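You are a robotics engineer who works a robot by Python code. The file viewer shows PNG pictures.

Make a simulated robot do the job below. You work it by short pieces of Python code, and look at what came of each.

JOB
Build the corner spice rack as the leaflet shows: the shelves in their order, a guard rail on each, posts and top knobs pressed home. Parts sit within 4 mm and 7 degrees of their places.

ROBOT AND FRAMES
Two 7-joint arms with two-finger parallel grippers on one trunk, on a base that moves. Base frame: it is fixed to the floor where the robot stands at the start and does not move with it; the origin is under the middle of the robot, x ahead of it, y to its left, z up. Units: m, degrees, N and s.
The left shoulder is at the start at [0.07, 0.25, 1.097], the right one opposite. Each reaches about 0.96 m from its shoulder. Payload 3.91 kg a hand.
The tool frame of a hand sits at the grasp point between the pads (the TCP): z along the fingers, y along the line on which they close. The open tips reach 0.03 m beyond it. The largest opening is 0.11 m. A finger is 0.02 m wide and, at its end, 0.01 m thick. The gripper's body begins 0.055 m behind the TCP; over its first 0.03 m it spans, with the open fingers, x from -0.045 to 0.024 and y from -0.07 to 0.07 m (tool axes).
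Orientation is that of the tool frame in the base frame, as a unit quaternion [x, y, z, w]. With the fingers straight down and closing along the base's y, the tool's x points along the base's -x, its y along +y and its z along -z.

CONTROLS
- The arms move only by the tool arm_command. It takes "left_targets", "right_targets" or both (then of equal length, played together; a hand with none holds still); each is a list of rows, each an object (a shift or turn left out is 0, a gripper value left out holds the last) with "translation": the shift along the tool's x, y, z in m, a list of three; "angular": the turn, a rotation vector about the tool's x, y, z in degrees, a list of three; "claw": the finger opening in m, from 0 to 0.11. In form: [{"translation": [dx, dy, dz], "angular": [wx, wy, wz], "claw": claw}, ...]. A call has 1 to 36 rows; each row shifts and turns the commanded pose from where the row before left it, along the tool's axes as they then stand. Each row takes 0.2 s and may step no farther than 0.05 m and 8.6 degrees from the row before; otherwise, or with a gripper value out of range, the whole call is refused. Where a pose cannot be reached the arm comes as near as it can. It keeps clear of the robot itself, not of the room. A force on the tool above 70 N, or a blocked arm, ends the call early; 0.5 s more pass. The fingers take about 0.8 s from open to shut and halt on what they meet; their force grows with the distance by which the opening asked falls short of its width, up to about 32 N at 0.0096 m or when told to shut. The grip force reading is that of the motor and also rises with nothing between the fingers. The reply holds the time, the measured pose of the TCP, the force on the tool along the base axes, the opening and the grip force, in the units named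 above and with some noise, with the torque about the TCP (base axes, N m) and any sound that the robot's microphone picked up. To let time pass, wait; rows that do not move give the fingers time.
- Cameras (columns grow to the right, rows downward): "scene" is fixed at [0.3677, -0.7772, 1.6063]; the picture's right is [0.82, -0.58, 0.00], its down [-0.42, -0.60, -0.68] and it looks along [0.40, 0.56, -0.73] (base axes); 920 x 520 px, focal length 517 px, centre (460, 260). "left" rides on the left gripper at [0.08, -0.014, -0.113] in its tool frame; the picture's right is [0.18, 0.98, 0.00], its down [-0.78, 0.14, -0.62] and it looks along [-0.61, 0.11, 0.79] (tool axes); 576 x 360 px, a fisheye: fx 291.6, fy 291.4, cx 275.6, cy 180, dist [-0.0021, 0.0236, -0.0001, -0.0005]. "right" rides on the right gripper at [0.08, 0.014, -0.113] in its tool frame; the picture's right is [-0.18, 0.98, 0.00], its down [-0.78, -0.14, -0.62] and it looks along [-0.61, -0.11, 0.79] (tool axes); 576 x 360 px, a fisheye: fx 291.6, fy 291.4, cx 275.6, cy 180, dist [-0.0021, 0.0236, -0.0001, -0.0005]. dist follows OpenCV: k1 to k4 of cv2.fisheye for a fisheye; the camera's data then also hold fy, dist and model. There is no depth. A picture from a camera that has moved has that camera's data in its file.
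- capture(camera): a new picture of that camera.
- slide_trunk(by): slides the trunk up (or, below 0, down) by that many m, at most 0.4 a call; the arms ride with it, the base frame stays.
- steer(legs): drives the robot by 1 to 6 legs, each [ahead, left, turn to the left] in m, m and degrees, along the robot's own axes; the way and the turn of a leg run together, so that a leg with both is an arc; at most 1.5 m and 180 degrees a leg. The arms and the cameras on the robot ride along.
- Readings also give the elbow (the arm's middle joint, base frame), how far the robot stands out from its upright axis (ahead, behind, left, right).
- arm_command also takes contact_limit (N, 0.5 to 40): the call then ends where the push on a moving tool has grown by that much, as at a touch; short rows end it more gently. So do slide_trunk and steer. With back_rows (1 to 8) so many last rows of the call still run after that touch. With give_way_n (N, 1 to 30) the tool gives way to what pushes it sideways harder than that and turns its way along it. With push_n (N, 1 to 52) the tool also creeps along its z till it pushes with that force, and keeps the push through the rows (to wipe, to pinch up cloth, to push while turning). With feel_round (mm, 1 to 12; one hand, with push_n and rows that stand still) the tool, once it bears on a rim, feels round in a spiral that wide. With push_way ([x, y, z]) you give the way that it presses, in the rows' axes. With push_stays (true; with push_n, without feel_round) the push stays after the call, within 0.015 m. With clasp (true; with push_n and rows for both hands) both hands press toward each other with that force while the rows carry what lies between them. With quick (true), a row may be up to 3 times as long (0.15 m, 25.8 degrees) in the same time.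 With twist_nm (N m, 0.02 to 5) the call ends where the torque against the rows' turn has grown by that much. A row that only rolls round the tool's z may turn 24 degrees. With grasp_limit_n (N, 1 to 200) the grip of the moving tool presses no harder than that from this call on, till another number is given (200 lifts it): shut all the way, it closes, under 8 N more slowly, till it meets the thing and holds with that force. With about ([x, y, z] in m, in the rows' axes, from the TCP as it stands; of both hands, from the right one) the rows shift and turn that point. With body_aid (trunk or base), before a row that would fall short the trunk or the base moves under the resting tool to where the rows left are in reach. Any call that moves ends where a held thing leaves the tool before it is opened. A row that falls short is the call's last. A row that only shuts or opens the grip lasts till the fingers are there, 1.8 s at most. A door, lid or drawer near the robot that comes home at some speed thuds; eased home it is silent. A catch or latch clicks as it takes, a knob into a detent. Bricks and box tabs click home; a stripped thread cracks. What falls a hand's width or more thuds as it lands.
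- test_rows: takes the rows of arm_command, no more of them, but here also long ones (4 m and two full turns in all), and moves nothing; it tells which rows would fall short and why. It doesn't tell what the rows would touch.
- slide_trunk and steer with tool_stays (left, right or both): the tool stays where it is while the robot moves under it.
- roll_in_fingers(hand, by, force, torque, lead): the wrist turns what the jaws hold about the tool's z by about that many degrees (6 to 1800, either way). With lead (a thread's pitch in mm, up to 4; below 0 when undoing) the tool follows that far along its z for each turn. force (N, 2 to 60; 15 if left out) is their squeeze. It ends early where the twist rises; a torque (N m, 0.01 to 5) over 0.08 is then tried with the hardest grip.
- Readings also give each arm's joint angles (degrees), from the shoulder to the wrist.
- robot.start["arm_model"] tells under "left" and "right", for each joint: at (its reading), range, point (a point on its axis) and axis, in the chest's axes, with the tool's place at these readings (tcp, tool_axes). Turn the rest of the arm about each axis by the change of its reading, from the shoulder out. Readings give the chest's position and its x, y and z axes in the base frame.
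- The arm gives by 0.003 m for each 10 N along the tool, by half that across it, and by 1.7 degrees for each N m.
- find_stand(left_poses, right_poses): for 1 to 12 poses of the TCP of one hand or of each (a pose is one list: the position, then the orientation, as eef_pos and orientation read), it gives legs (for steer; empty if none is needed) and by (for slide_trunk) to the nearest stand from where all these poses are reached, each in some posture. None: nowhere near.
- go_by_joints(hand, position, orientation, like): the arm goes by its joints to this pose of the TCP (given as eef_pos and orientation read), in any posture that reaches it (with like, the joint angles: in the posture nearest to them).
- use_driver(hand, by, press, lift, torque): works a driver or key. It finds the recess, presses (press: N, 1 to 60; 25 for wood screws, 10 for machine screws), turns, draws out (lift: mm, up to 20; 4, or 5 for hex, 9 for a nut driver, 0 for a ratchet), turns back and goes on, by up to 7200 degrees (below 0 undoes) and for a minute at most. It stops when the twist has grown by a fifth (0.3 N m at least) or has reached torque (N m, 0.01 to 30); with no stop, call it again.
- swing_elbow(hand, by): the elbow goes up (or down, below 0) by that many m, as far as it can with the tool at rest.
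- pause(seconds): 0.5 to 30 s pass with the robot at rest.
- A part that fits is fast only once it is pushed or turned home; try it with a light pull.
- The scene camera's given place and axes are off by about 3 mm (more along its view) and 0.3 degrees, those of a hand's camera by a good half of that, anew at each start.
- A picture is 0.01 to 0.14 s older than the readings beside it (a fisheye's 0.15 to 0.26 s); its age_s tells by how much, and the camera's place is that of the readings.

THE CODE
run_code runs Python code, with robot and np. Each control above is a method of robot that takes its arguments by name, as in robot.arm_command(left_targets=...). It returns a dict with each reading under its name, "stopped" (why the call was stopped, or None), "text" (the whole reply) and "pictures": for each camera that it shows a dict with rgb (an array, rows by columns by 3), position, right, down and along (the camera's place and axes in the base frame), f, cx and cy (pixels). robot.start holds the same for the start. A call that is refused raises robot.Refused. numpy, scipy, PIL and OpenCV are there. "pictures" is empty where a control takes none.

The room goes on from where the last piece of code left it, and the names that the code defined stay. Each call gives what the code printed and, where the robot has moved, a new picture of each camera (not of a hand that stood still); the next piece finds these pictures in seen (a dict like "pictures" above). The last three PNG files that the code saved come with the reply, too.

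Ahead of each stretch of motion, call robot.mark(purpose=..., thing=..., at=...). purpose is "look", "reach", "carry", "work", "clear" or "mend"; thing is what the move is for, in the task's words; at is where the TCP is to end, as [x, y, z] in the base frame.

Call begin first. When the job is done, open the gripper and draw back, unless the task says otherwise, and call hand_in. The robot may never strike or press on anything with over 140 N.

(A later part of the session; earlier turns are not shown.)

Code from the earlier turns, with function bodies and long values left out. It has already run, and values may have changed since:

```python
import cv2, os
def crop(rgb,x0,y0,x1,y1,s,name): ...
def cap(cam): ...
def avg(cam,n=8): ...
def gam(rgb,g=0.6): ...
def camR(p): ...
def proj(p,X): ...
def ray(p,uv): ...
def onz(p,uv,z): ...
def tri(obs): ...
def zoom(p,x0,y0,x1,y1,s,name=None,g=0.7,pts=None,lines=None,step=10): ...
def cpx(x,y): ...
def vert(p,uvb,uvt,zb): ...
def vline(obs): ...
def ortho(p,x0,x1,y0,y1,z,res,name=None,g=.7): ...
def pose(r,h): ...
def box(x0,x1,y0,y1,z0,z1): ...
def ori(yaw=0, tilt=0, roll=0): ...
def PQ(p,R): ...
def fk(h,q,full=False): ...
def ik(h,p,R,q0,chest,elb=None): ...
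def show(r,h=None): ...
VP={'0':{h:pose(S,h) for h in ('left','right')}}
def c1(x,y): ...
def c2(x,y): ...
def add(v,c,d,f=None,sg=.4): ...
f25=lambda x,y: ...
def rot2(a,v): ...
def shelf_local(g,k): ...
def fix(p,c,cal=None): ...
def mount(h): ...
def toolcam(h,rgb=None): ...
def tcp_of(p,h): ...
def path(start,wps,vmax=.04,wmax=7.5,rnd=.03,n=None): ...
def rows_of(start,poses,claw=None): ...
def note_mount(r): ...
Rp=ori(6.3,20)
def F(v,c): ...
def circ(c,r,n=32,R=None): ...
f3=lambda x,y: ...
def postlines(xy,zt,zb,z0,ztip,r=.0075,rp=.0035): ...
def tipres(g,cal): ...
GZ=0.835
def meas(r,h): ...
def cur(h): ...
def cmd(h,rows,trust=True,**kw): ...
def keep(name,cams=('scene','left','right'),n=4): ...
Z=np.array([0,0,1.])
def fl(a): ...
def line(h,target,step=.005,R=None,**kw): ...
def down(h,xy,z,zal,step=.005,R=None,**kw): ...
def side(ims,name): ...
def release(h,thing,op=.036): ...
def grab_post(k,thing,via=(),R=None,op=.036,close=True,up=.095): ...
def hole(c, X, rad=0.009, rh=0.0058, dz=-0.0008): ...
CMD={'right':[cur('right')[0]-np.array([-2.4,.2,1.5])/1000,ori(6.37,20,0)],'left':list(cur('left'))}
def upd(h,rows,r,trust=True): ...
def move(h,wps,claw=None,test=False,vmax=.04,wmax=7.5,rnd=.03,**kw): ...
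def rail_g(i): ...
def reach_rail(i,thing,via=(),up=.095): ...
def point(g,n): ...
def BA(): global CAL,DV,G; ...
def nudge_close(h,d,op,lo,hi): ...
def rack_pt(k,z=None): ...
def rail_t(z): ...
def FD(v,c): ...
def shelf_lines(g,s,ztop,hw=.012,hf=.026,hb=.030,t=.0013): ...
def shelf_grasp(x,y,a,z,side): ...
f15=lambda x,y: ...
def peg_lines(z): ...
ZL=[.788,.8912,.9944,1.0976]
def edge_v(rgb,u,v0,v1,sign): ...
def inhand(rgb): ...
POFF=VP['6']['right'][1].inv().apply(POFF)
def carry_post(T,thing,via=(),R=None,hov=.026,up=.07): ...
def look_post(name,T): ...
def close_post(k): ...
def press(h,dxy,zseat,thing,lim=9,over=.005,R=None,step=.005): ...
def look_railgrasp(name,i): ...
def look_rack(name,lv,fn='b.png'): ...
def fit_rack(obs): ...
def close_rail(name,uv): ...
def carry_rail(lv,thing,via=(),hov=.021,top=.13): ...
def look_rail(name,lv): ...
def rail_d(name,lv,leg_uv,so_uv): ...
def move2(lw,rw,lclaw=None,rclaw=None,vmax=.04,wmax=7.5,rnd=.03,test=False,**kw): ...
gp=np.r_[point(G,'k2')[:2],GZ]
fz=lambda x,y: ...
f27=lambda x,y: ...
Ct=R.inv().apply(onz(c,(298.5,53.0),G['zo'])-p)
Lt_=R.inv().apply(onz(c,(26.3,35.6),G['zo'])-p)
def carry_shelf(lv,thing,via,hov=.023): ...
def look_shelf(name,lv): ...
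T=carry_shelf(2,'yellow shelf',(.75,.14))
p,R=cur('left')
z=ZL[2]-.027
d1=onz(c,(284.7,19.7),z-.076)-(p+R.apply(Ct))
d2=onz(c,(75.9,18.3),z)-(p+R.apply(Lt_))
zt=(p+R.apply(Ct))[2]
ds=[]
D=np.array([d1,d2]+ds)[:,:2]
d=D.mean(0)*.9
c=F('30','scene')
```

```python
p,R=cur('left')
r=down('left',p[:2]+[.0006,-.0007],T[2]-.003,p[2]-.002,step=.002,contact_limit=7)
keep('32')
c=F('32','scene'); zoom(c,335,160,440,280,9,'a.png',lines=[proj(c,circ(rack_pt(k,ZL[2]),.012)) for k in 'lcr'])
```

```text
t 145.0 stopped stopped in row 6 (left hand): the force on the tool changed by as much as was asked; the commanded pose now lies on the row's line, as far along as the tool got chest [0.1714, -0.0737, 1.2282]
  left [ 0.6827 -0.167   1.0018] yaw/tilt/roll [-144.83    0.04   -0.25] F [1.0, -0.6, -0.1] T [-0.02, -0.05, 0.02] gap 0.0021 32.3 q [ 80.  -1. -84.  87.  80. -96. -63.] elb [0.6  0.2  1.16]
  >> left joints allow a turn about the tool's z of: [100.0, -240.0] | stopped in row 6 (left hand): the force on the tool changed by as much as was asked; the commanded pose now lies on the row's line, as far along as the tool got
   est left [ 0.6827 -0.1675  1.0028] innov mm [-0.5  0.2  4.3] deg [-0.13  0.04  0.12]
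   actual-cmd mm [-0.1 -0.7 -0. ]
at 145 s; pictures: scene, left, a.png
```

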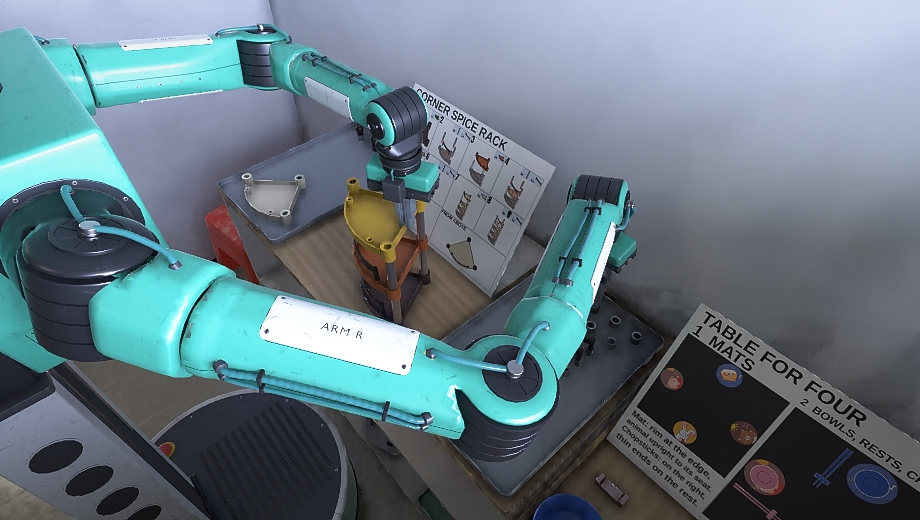

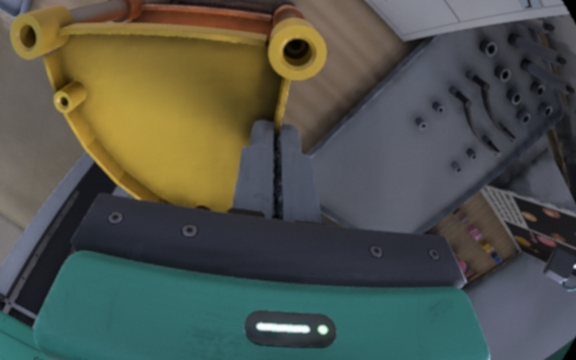

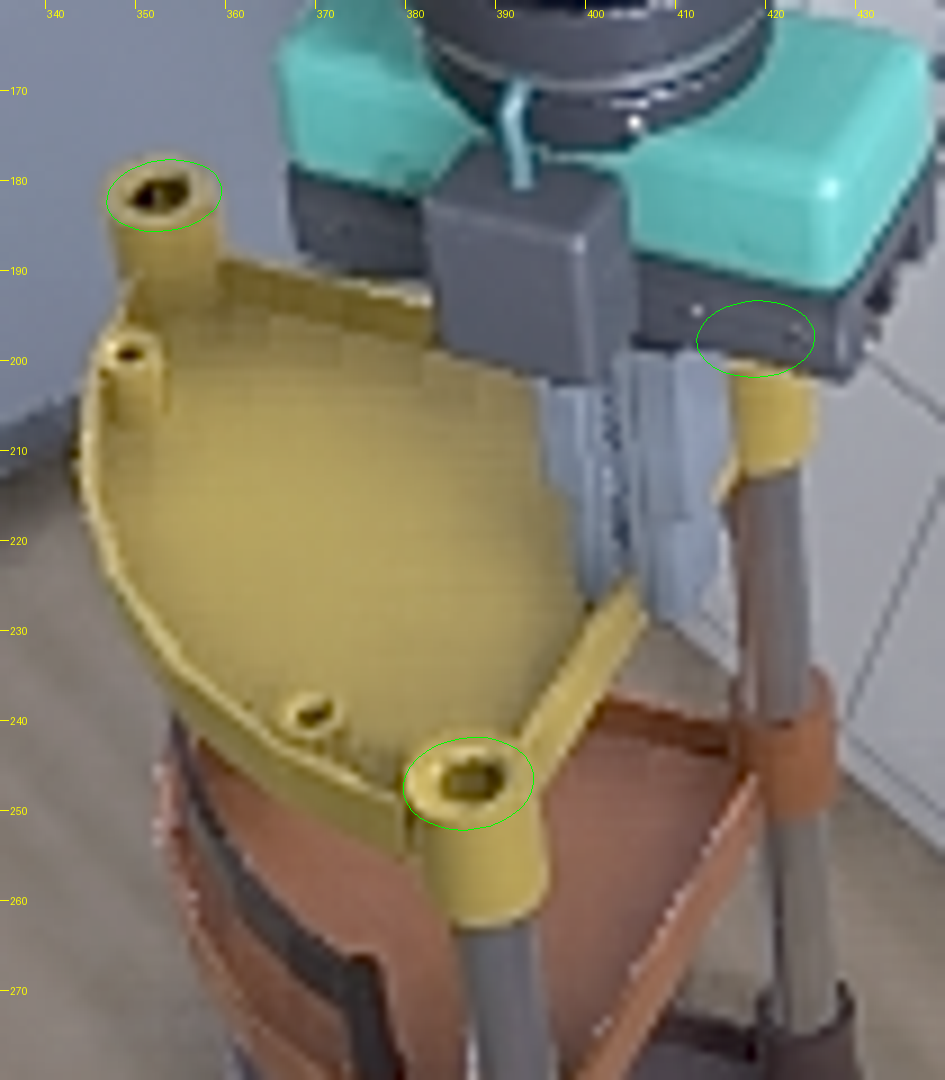

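```python
ZL[2]=.9948; ZL[3]=1.0983
release('left','yellow shelf',.022)
p,R0=CMD['left']
robot.mark(purpose='reach',thing='seventh post',at=fl(gp))
r=move2([(p+Z*.075,R0),((.60,.23,1.15),ori(-82,30))],[(gp,Rp)])
close_post('k2')
T=rack_pt('c',ZL[2])
carry_post(T,'seventh post',via=[((.87,-.385,.99),Rp),((.785,-.28,1.09),Rp)])
d,zs=look_post('33',T)
```

```text
t 145.5 stopped None chest [0.1712, -0.0734, 1.2282]
  left [ 0.6823 -0.1665  1.0017] yaw/tilt/roll [-144.83    0.15   -0.29] F [-0.1, 0.0, 0.0] T [-0.02, 0.01, -0.01] gap 0.0225 0.1 q [ 80.  -1. -84.  87.  80. -96. -63.] elb [0.6  0.2  1.16]
  >> left joints allow a turn about the tool's z of: [100.0, -240.0]
   est left [ 0.6825 -0.1673  1.0027] innov mm [-0.4  0.4 -0.1] deg [0.01 0.08 0.01]
   actual-cmd mm [-0.2 -0.4 -0. ]
15 every row is in reach
t 149.6 stopped None chest [0.1718, -0.0722, 1.2289]
  left [0.6002 0.2292 1.1496] yaw/tilt/roll [-81.88  29.82  -0.07] F [1.2, 0.7, -0.5] T [0.05, 0.0, -0.02] gap 0.0225 0.0 q [ 69.  67. -50. 122. 110. -86. -32.] elb [0.33 0.56 1.18]
  right [ 0.9694 -0.4086  0.8335] yaw/tilt/roll [ 6.2  19.84  0.2 ] F [-1.1, -0.6, 0.0] T [0.03, 0.01, 0.0] gap 0.0358 0.0 q [ 64.  44. -76.  62.  68. -59.  20.] elb [ 0.56 -0.55  1.1 ]
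  >> left joints allow a turn about the tool's z of: [140.0, -210.0] | right joints allow a turn about the tool's z of: [160.0, -190.0]
   est left [0.6005 0.2293 1.1497] innov mm [ 2.8 -0.4  0.9] deg [ 0.38 -0.04 -0.11]
   actual-cmd mm [ 0.4 -0.6 -0.3]
   est right [ 0.969  -0.4087  0.8331] innov mm [ 1.6 -0.4  0.4] deg [-0.05 -0.04 -0.  ]
   actual-cmd mm [ 0.5 -0.7 -1.8]
off [-0.5955  0.7638  1.9474]
t 150.7 stopped None chest [0.1718, -0.072, 1.2289]
  right [ 0.9691 -0.4085  0.8335] yaw/tilt/roll [ 6.22 19.73  0.31] F [0.0, 1.8, -0.3] T [0.11, 0.01, 0.01] gap 0.0147 31.7 q [ 64.  44. -76.  62.  69. -59.  20.] elb [ 0.56 -0.55  1.1 ]
  >> right joints allow a turn about the tool's z of: [160.0, -190.0]
   est right [ 0.969  -0.4086  0.8332] innov mm [0.2 0.1 0.3] deg [0.17 0.01 0.04]
   actual-cmd mm [ 0.6 -0.6 -1.5]
t 154.6 stopped None chest [0.1707, -0.0699, 1.2288]
  right [ 0.7243 -0.141   1.0754] yaw/tilt/roll [ 6.2  19.73  0.2 ] F [-0.2, 0.3, -0.7] T [-0.02, 0.01, 0.02] gap 0.0147 32.2 q [ 81.  38. -75. 119.  68. -97.  76.] elb [ 0.61 -0.51  1.18]
  >> right joints allow a turn about the tool's z of: [100.0, -250.0]
   est right [ 0.7251 -0.1399  1.0754] innov mm [-3.5  0.2 -0.4] deg [-0.07  0.13  0.  ]
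   actual-cmd mm [-1.5 -0.7 -0.2]
inhand [ -2.35   1.57  79.7  200.67] hole [ 0.7274 -0.1354  0.9948] 5.1 d [3.8 4.4] zseat 1.048032920196098
at 155 s; pictures: scene, right, left, a.png
```

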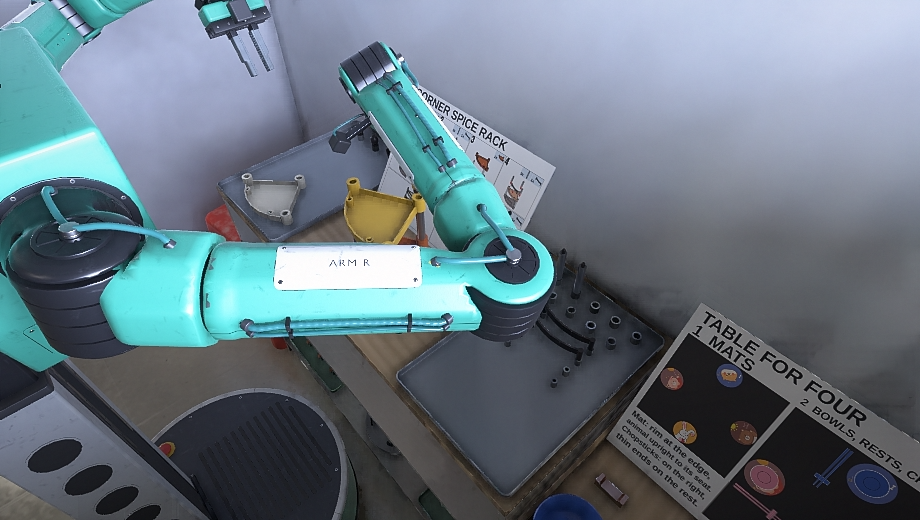

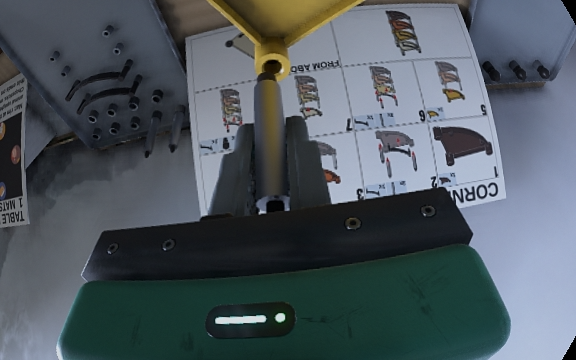

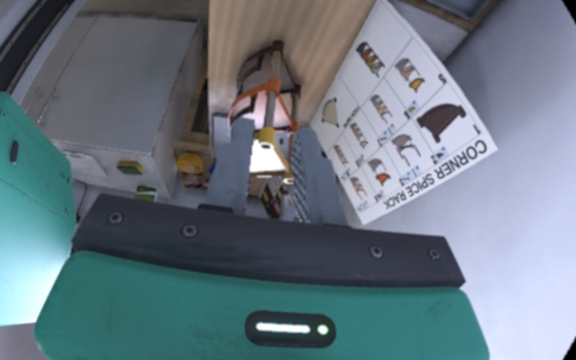

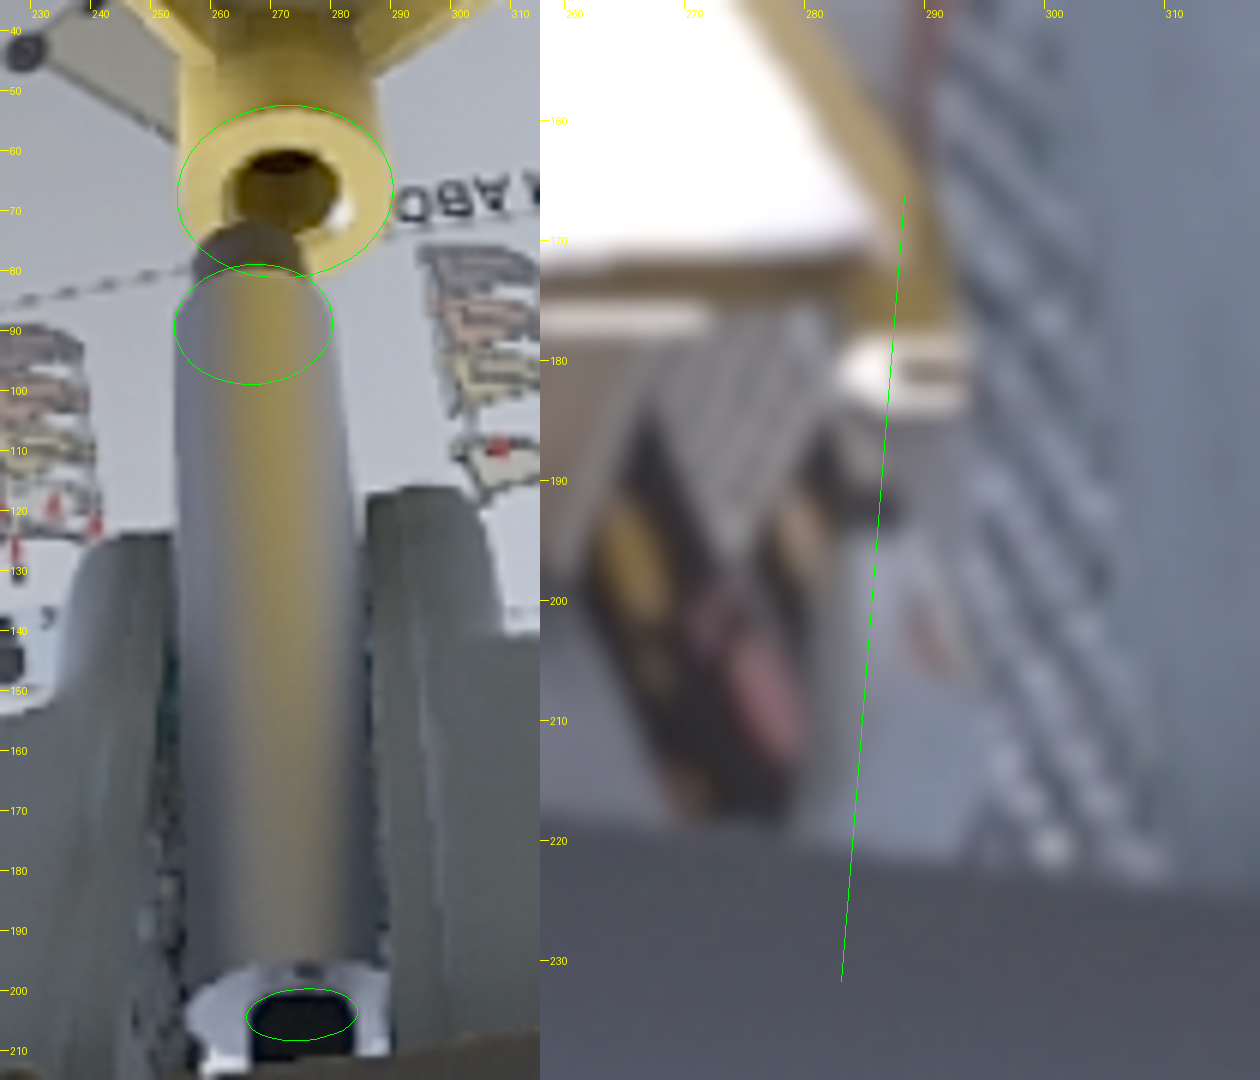

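```python
def ring(c,X,rr=.012,rng=.004):
    # match the near half of the socket's top face edge and of its hole
    X=np.array(X,float); im=np.sqrt(c['rgb'].astype(np.float32).mean(2)); t=c['position']-X; a0=np.arctan2(t[1],t[0]); best=None
    a=a0+np.radians(np.linspace(-80,80,41)); u=np.c_[np.cos(a),np.sin(a),0*a]
    def samp(P):
        uv=(proj(c,P)-.5).astype(np.float32); return cv2.remap(im,uv[None,:,0],uv[None,:,1],cv2.INTER_LINEAR).mean()
    for dx in np.arange(-rng,rng,.0002):
        for dy in np.arange(-rng,rng,.0002):
            Y=X+[dx,dy,0]; s=samp(Y-Z*.0008+u*.0063)-samp(Y-Z*.0008+u*.0053)+samp(Y+u*(rr-.0005))-samp(Y+u*(rr+.0005))
            if best is None or s>best[1]: best=(Y,s)
    return best
for k,lv in (('20',1),('21',1),('22',1),('33',2)):
    c=F(k,'right'); H=hole(c,[*VP[k]['right'][0][:2],ZL[lv]])[0]; print(k,(ring(c,H,rng=.002)[0]-H)*1000)
p,R=cur('right')
r=line('right',p+np.r_[d*.9/1000,-.007],step=.005)
_hole=hole
hole=lambda c,X: ring(c,X,rng=.006)
d,zs=look_post('34',T)
```

```text
20 [0.2 0.  0. ]
21 [0.4 0.  0. ]
22 [0.2 0.  0. ]
33 [ 0.2 -0.2  0. ]
t 155.3 stopped None chest [0.1709, -0.0697, 1.2287]
  right [ 0.7309 -0.1363  1.067 ] yaw/tilt/roll [ 6.2  19.62  0.21] F [0.4, 0.5, 0.5] T [-0.02, 0.0, 0.02] gap 0.0147 32.5 q [ 80.  37. -76. 118.  68. -97.  76.] elb [ 0.61 -0.5   1.18]
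  >> right joints allow a turn about the tool's z of: [100.0, -250.0]
   est right [ 0.7295 -0.1358  1.0678] innov mm [ 1.9  0.3 -1.1] deg [ 0.02  0.02 -0.05]
   actual-cmd mm [-0.5 -0.5 -0.7]
inhand [ -2.43   1.62  79.64 200.68] hole [ 0.7273 -0.1348  0.9948] 6.478901 d [-0.6  0.8] zseat 1.0479830137444024
at 155 s; pictures: scene, right, a.png
```

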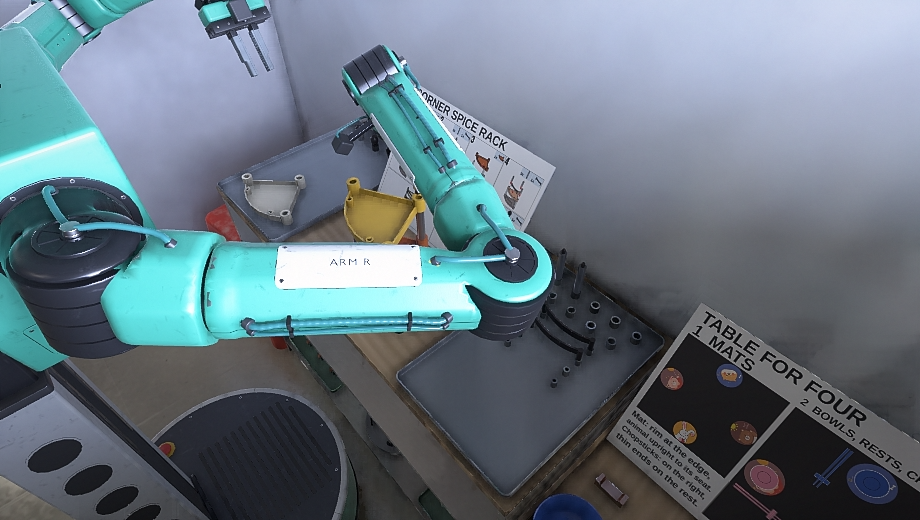

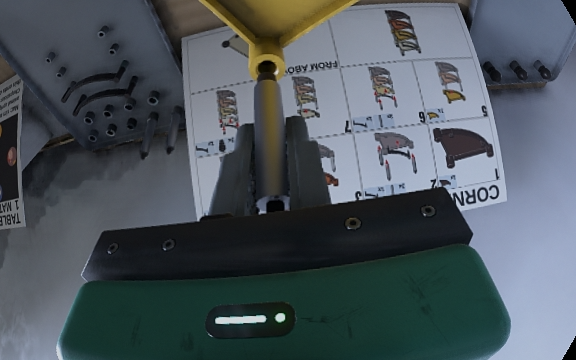

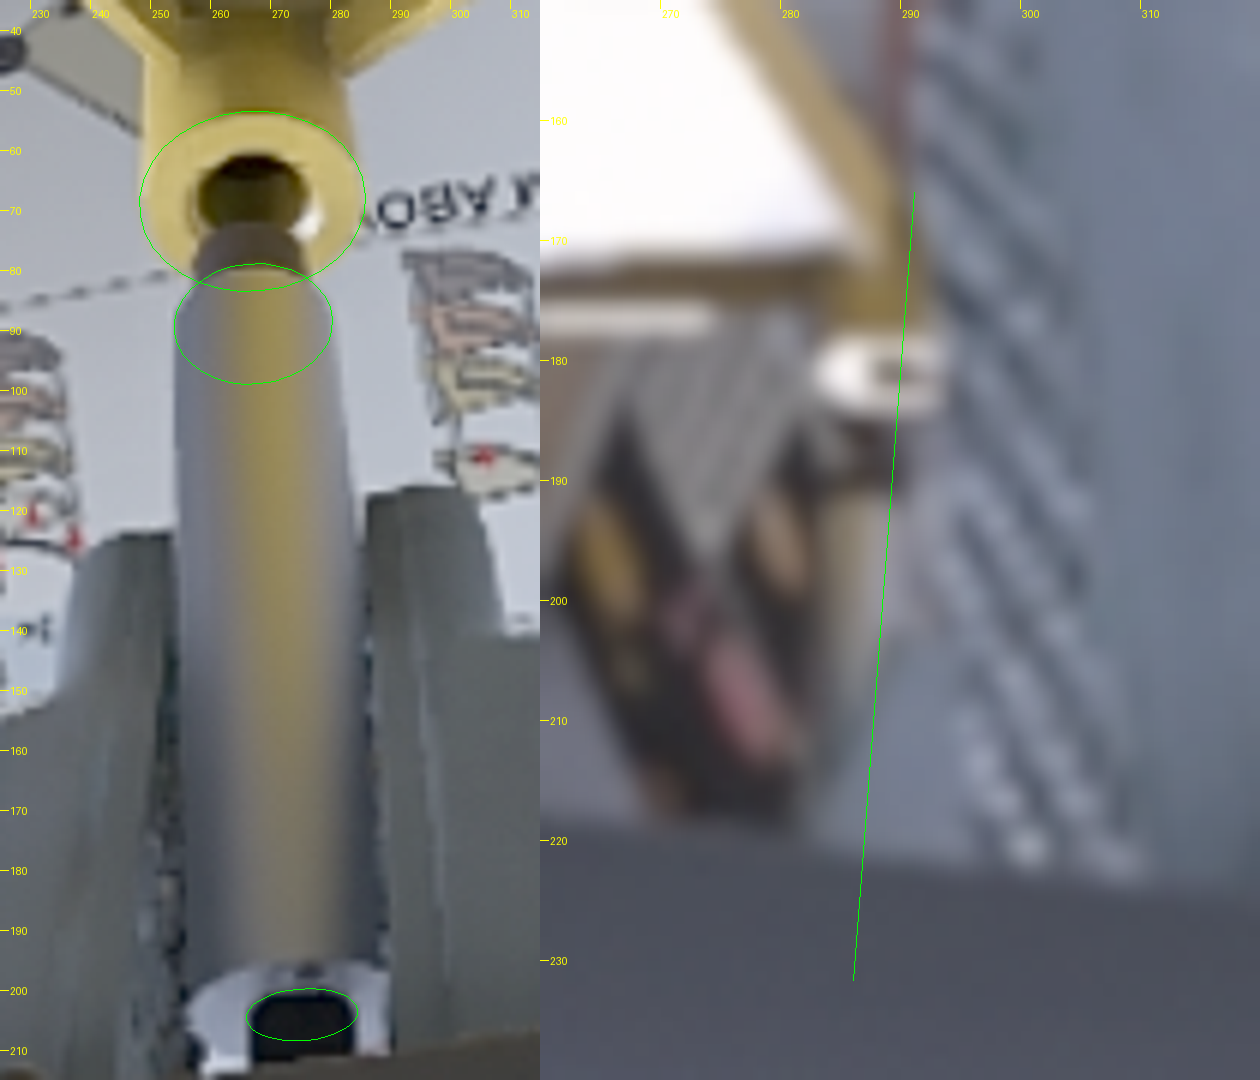

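```python
r=press('right',(.2,.8),zs,'seventh post')
if r['snap']:
    release('right','seventh post')
    grab_post('k3','eighth post',via=[((.80,-.35,1.08),Rp)],up=.09,close=False)
    close_post('k3')
    T=rack_pt('l',ZL[2])
    carry_post(T,'eighth post',via=[((.86,-.36,1.0),Rp),((.74,-.29,1.11),Rp),((.665,-.19,1.118),Rp)])
    d,zs=look_post('35',T)
```

```text
t 157.2 stopped stopped in row 5 (right hand): the force on the tool changed by as much as was asked; the commanded pose now lies on the row's line, as far along as the tool got chest [0.1706, -0.0701, 1.2286]
  right [ 0.7315 -0.1356  1.0478] yaw/tilt/roll [ 6.14 19.6  -0.13] F [-1.0, -0.5, 0.1] T [-0.1, 0.03, 0.0] gap 0.0147 31.6 q [ 78.  37. -77. 117.  65. -95.  76.] elb [ 0.61 -0.5   1.17]
  >> right joints allow a turn about the tool's z of: [110.0, -250.0] | heard: snap | stopped in row 5 (right hand): the force on the tool changed by as much as was asked; the commanded pose now lies on the row's line, as far along as the tool got
   est right [ 0.7313 -0.1351  1.0469] innov mm [ 1.6 -0.2  3.9] deg [-0.26  0.09 -0.03]
   actual-cmd mm [ 0.9 -0.6  0. ]
SNAP
t 158.0 stopped None chest [0.1707, -0.0698, 1.2287]
  right [ 0.7314 -0.1334  1.0473] yaw/tilt/roll [ 6.16 19.72 -0.02] F [0.4, 0.0, -0.4] T [-0.02, -0.01, 0.02] gap 0.0361 0.0 q [ 78.  37. -77. 117.  65. -95.  76.] elb [ 0.61 -0.5   1.17]
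  >> right joints allow a turn about the tool's z of: [110.0, -250.0]
   est right [ 0.7315 -0.1342  1.0472] innov mm [0.4 1.9 0.6] deg [ 0.1 -0.2  0. ]
   actual-cmd mm [1.  0.4 0.3]
t 161.9 stopped None chest [0.1712, -0.0704, 1.229]
  right [ 0.9616 -0.3554  0.833 ] yaw/tilt/roll [ 6.16 19.6  -0.02] F [-0.4, 0.4, 0.2] T [0.02, -0.02, -0.01] gap 0.0361 0.0 q [ 63.  41. -76.  66.  64. -61.  27.] elb [ 0.57 -0.53  1.09]
  >> right joints allow a turn about the tool's z of: [150.0, -200.0]
   est right [ 0.9614 -0.3552  0.8327] innov mm [-1.3  3.4 -2.1] deg [ 0.13  0.14 -0.02]
   actual-cmd mm [-1.4  2.8 -2.1]
off [ 1.4899 -3.05    2.2721]
t 162.6 stopped None chest [0.1711, -0.0703, 1.2289]
  right [ 0.9622 -0.3597  0.8333] yaw/tilt/roll [ 6.18 19.5   0.1 ] F [-1.1, 0.8, 0.2] T [0.06, 0.08, 0.0] gap 0.0148 31.9 q [ 63.  41. -75.  65.  64. -61.  26.] elb [ 0.57 -0.53  1.09]
  >> right joints allow a turn about the tool's z of: [150.0, -200.0]
   est right [ 0.9628 -0.3585  0.834 ] innov mm [ 0.5 -1.7 -1.1] deg [0.03 0.13 0.01]
   actual-cmd mm [-1.   1.8 -2.5]
t 167.8 stopped None chest [0.1701, -0.0707, 1.2258]
  right [ 0.6506 -0.0299  1.0773] yaw/tilt/roll [ 6.23 19.81 -0.27] F [0.3, -0.9, 0.6] T [-0.01, -0.02, 0.03] gap 0.0148 32.2 q [ 88.  21. -84. 120.  72. -98.  96.] elb [ 0.65 -0.4   1.22]
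  >> right joints allow a turn about the tool's z of: [80.0, -270.0]
   est right [ 0.6502 -0.0301  1.0769] innov mm [-0.6 -3.8  1.6] deg [-0.24 -0.2  -0.05]
   actual-cmd mm [ 0.3 -1.6  1.2]
inhand [ -1.27   1.54  81.04 201.68] hole [ 0.6508 -0.0267  0.9948] 5.8188915 d [0.8 3.4] zseat 1.0480611698927107
at 168 s; pictures: scene, right, a.png
```

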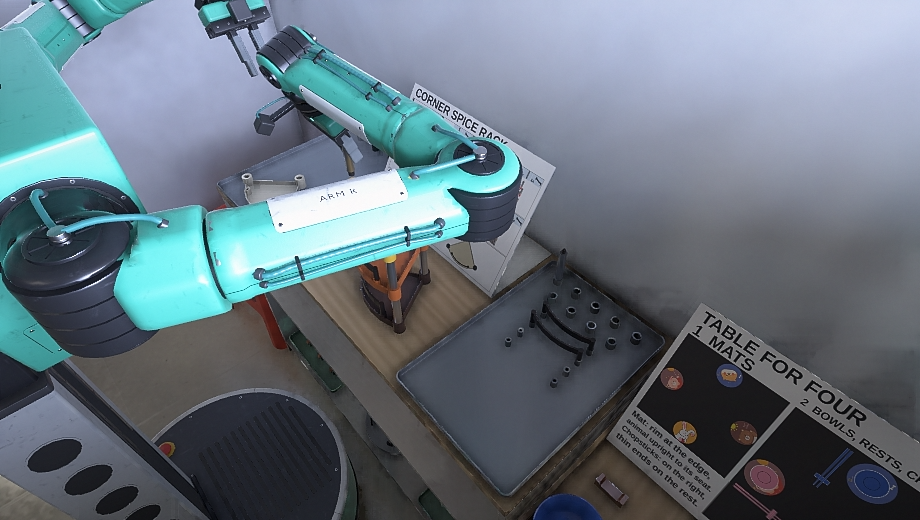

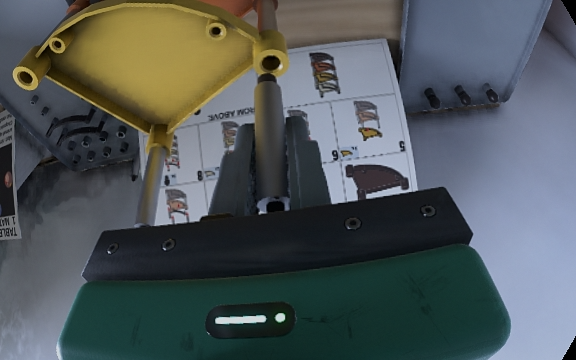

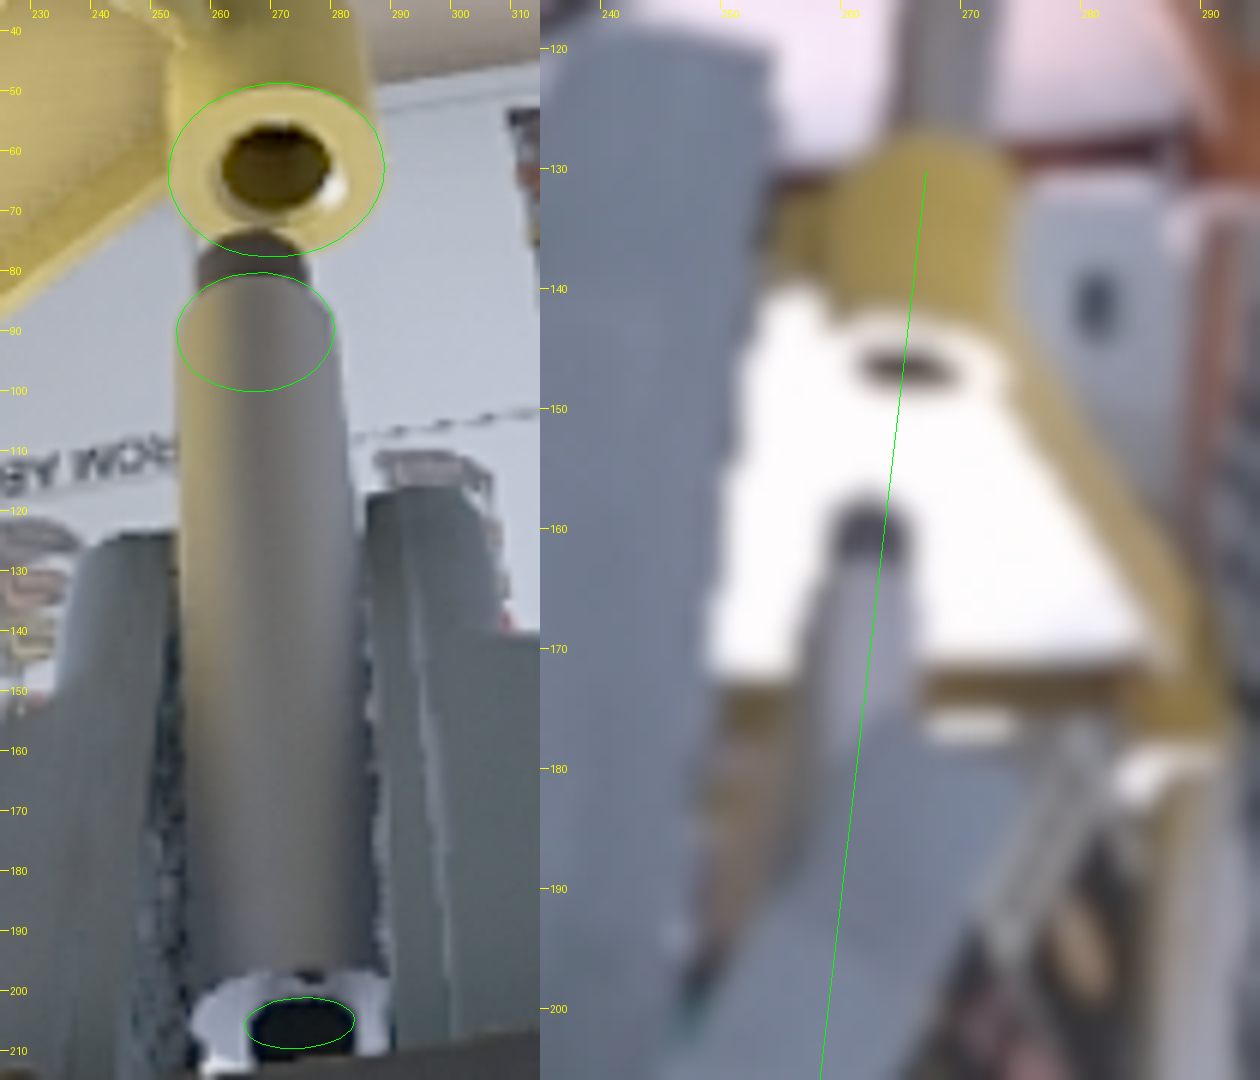

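```python
def finish_post(name,T,d,zs,thing):
    if np.linalg.norm(d)>2.2:
        p,R=cur('right'); line('right',p+np.r_[np.array(d)*.9/1000,zs+.02-p[2]],step=.005)
        d,zs=look_post(name,T); assert np.linalg.norm(d)<2.5
    return press('right',np.array(d)*.8+[.3,0],zs,thing)
r=finish_post('36',T,d,zs,'eighth post')
print('leaflet corner',tri([(F('0','scene'),(491.3,297.5)),(F('2','right'),(395.3,49.5)),(F('33','right'),(186.3,36.5))]))
if r['snap']:
    release('right','eighth post')
    R4=ori(42,20); g=np.r_[point(G,'k4')[:2],GZ]; a=R4.apply(Z); p,R0=CMD['right']
    robot.mark(purpose='reach',thing='ninth post',at=fl(g))
    r=move('right',[(p+Z*.095,R0),((.76,-.28,1.135),ori(20,20)),(g-a*.15+[-.02,-.01,0],R4),(g-a*.07,R4)])
    keep('37'); c=F('37','right')
    E=np.linspace([.819,-.254,.76],[.964,-.243,1.028],12)
    zoom(c,150,0,576,300,3,'a.png',g=.6,pts=proj(c,point(G,'k4')),lines=[proj(c,E)],step=40)
```

```text
t 168.5 stopped None chest [0.1702, -0.0706, 1.2257]
  right [ 0.6514 -0.0285  1.0668] yaw/tilt/roll [ 6.23 19.81 -0.27] F [0.2, 0.3, -0.5] T [-0.01, 0.04, -0.01] gap 0.0148 32.4 q [ 88.  21. -84. 119.  70. -98.  96.] elb [ 0.65 -0.4   1.21]
  >> right joints allow a turn about the tool's z of: [80.0, -270.0]
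   est right [ 0.6513 -0.0272  1.0676] innov mm [ 0.6 -0.4 -0.9] deg [-0.04 -0.04 -0.02]
   actual-cmd mm [ 0.6 -1.6  0.7]
inhand [ -1.15   1.4   81.04 201.51] hole [ 0.6489 -0.0256  0.9948] 5.989341 d [-2.2  1.6] zseat 1.0482008389475026
Traceback (most recent call last):
  File "code55", line 7, in <module>
    r=finish_post('36',T,d,zs,'eighth post')
  File "code55", line 5, in finish_post
    d,zs=look_post(name,T); assert np.linalg.norm(d)<2.5
                                   ^^^^^^^^^^^^^^^^^^^^^
AssertionError
at 169 s; pictures: scene, right, a.png
```

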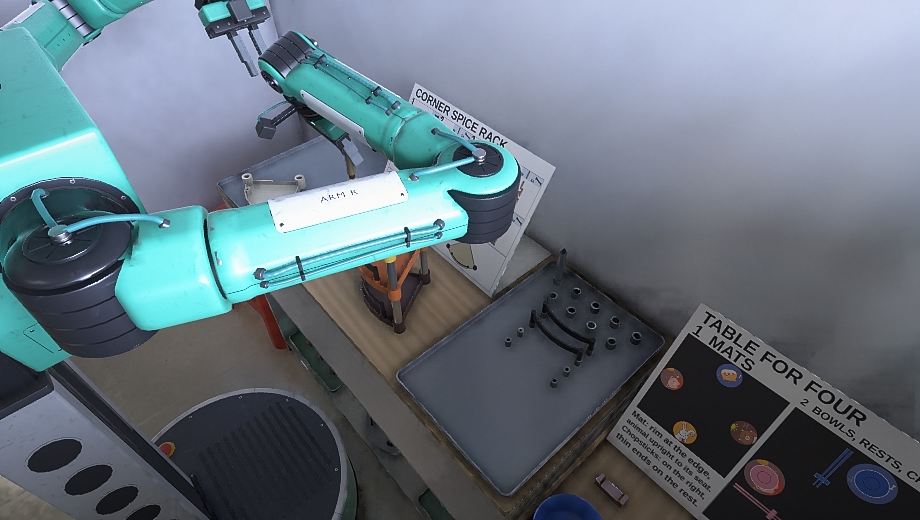

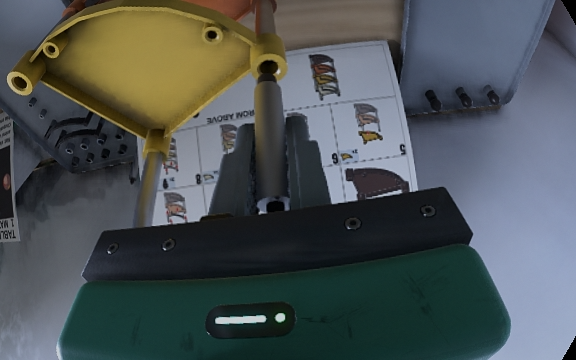

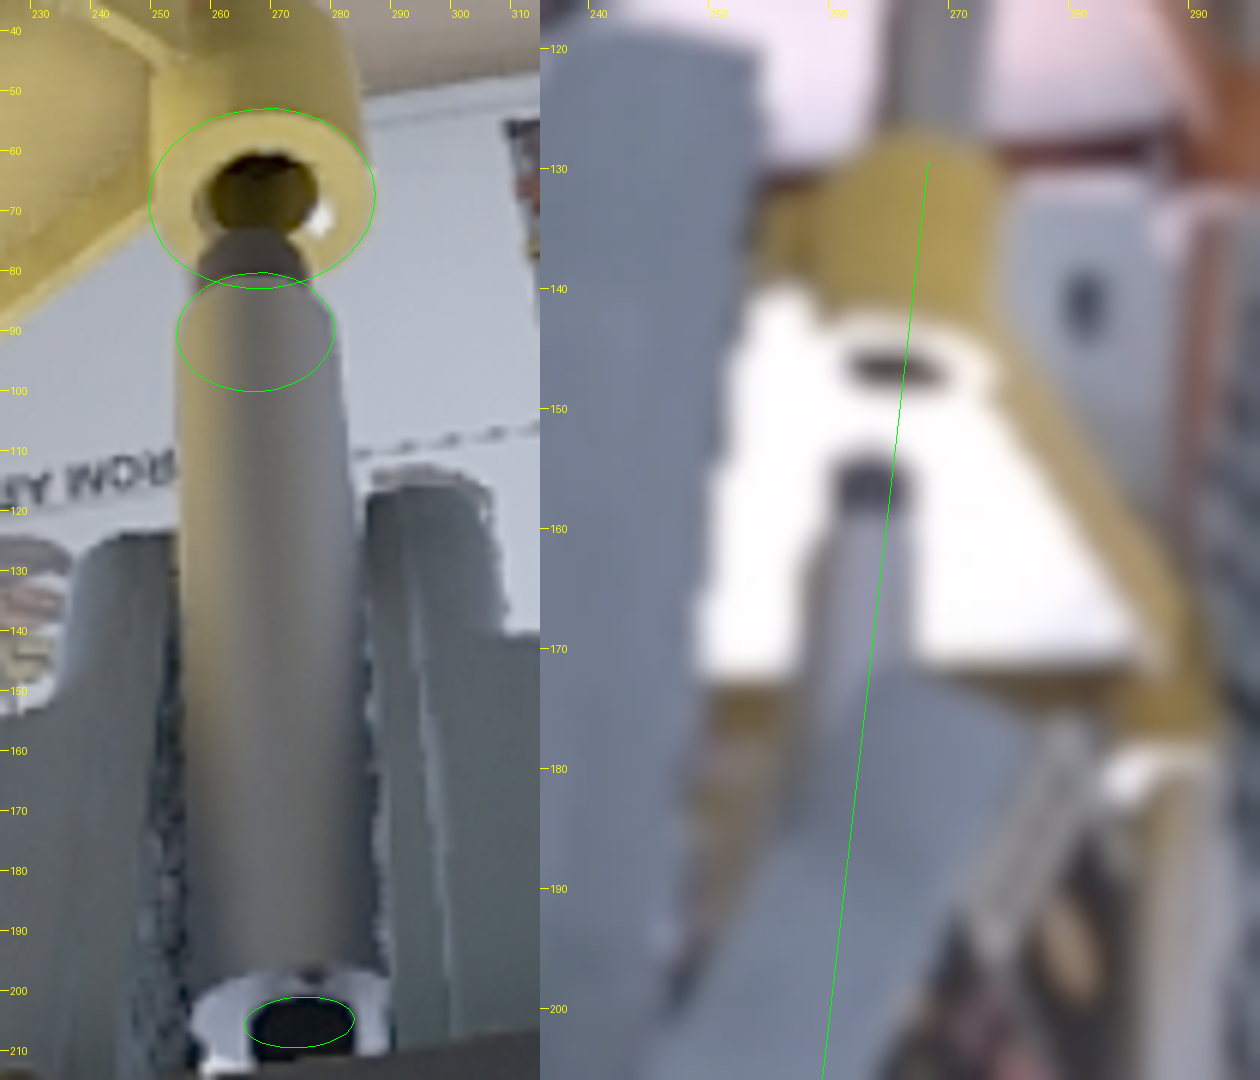

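```python
d,zs=look_post('36',T)
r=robot.pause(seconds=.5); show(r,'right'); upd('right',[],r)
d,zs=look_post('36',T)
```

```text
inhand [ -1.19   1.44  81.03 201.55] hole [ 0.6489 -0.0256  0.9948] 6.019452 d [-2.2  1.6] zseat 1.0481608389475023
t 169.0 stopped None chest [0.1701, -0.0707, 1.2258]
  right [ 0.6511 -0.0286  1.0672] yaw/tilt/roll [ 6.23 19.81 -0.27] F [-0.7, -0.3, -0.9] T [-0.02, -0.01, 0.02] gap 0.0148 32.1 q [ 88.  21. -84. 119.  70. -98.  96.] elb [ 0.65 -0.4   1.21]
   est right [ 0.6513 -0.0273  1.0676] innov mm [-0.  -0.3 -0. ] deg [ 0.   -0.03  0.01]
   actual-cmd mm [ 0.5 -1.6  0.6]
inhand [ -0.96   1.14  81.02 201.17] hole [ 0.6505 -0.0269  0.9948] 6.164158 d [-0.8  0.4] zseat 1.0484606718969673
at 169 s; pictures: scene, a.png
```

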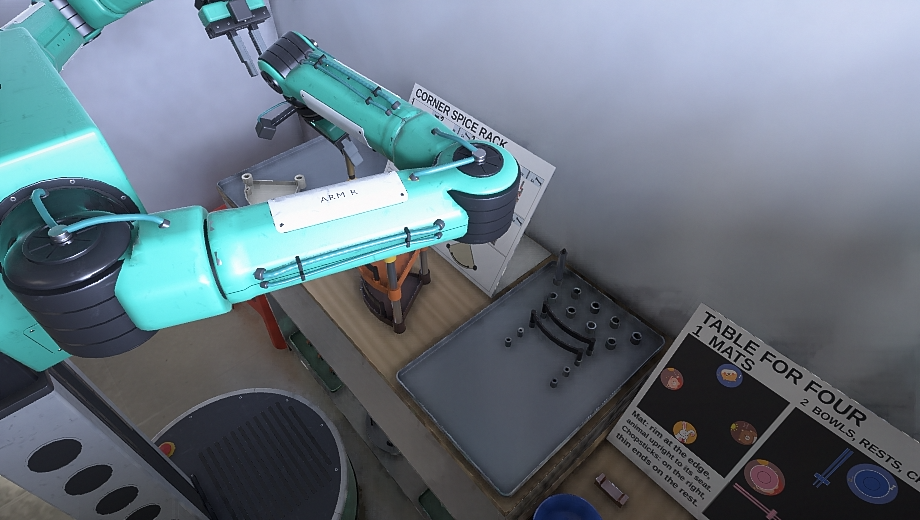

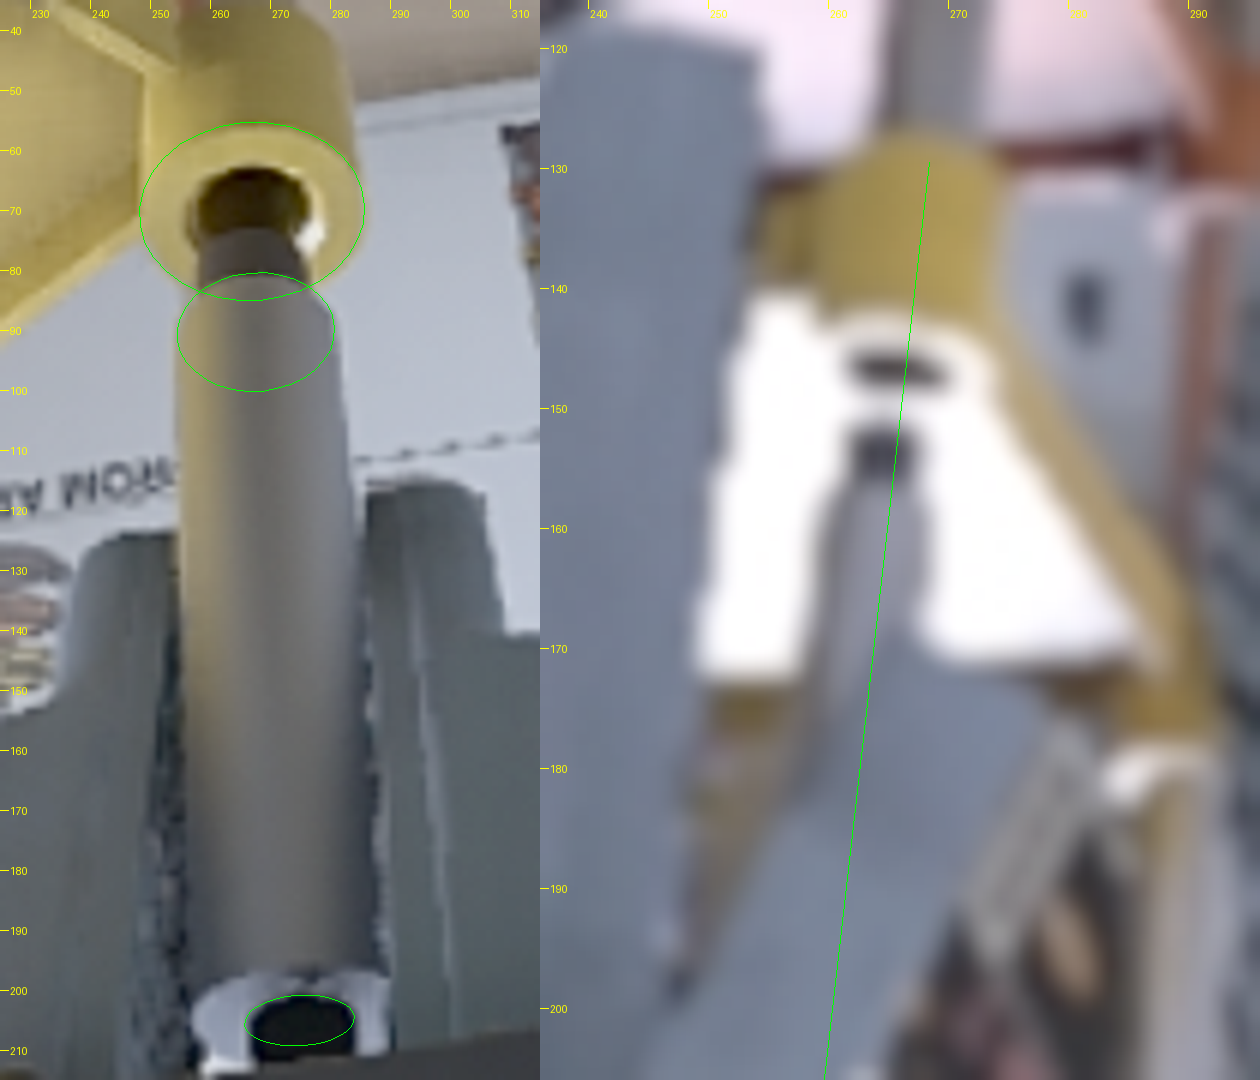

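```python
_cmd=cmd
def cmd(h,rows,still=0,**kw):
    return _cmd(h,rows+[{'translation':[0,0,0]}]*still,**kw)
def carry_post(T,thing,via=(),R=None,hov=.024,up=.07):
    p,R0=CMD['right']; R=Rp if R is None else R; Tt=T-R.apply(POFF)
    robot.mark(purpose='carry',thing=thing,at=fl(Tt))
    return move('right',[(p+Z*up,R0)]+list(via)+[(Tt+Z*(hov+.04),R),(Tt+Z*hov,R)],still=1)
r=press('right',(-.2,.4),zs,'eighth post')
print('leaflet corner',tri([(F('0','scene'),(491.3,297.5)),(F('2','right'),(395.3,49.5)),(F('33','right'),(186.3,36.5))]))
if r['snap']:
    release('right','eighth post')
    R4=ori(42,20); g=np.r_[point(G,'k4')[:2],GZ]; a=R4.apply(Z); p,R0=CMD['right']
    robot.mark(purpose='reach',thing='ninth post',at=fl(g))
    r=move('right',[(p+Z*.095,R0),((.76,-.28,1.135),ori(20,20)),(g-a*.15+[-.02,-.01,0],R4),(g-a*.07,R4)],still=1)
    keep('37'); c=F('37','right')
    E=np.linspace([.819,-.254,.76],[.964,-.243,1.028],12)
    zoom(c,150,0,576,300,3,'a.png',g=.6,pts=proj(c,point(G,'k4')),lines=[proj(c,E)],step=40)
    look_rack('37',2)
```

```text
t 170.9 stopped stopped in row 5 (right hand): the force on the tool changed by as much as was asked; the commanded pose now lies on the row's line, as far along as the tool got chest [0.17, -0.0708, 1.2257]
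  right [ 0.6514 -0.0252  1.0457] yaw/tilt/roll [ 6.23 19.81 -0.27] F [0.3, -0.4, 0.1] T [-0.02, 0.02, 0.0] gap 0.0148 31.8 q [ 86.  21. -86. 119.  68. -97.  96.] elb [ 0.65 -0.4   1.2 ]
  >> right joints allow a turn about the tool's z of: [80.0, -270.0] | heard: snap | stopped in row 5 (right hand): the force on the tool changed by as much as was asked; the commanded pose now lies on the row's line, as far along as the tool got
   est right [ 0.6512 -0.0249  1.0469] innov mm [0.1 2.  3.5] deg [0.03 0.06 0.02]
   actual-cmd mm [0.6 0.3 0. ]
SNAP
leaflet corner (array([ 0.8163, -0.2578,  0.7604]), [array([-0.19,  0.41]), array([0.33, 0.32]), array([-0.04,  0.29])])
t 171.4 stopped None chest [0.1701, -0.0706, 1.2257]
  right [ 0.6504 -0.0262  1.0467] yaw/tilt/roll [ 6.05 19.96 -0.02] F [0.5, 0.6, -0.3] T [-0.02, 0.02, 0.0] gap 0.0362 0.1 q [ 86.  21. -86. 119.  68. -96.  96.] elb [ 0.65 -0.4   1.2 ]
  >> right joints allow a turn about the tool's z of: [80.0, -270.0]
   est right [ 0.6513 -0.0253  1.0466] innov mm [ 0.2 -0.9 -0.7] deg [ 0.18 -0.14 -0.08]
   actual-cmd mm [ 0.6 -0.1 -0.3]
t 176.4 stopped None chest [0.1702, -0.0728, 1.229]
  right [ 0.9365 -0.3263  0.8988] yaw/tilt/roll [42.05 20.17  0.15] F [0.3, -0.6, 0.3] T [-0.02, 0.03, -0.02] gap 0.0362 0.0 q [ 72.  46. -82.  73.  83. -62. -10.] elb [ 0.57 -0.55  1.14]
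  >> right joints allow a turn about the tool's z of: [180.0, -160.0]
   est right [ 0.937  -0.326   0.8986] innov mm [-2.4 -0.7 -1.7] deg [ 0.21 -0.03  0.15]
   actual-cmd mm [-2.4 -1.3 -2. ]
[[346.9, 147.7], [416.5, 163.4], [382.1, 212.6], [349.7, 199.1], [369.6, 239.5]]
crop origin 334 135 scale 9
at 176 s; pictures: scene, right, a.png, b.png
```

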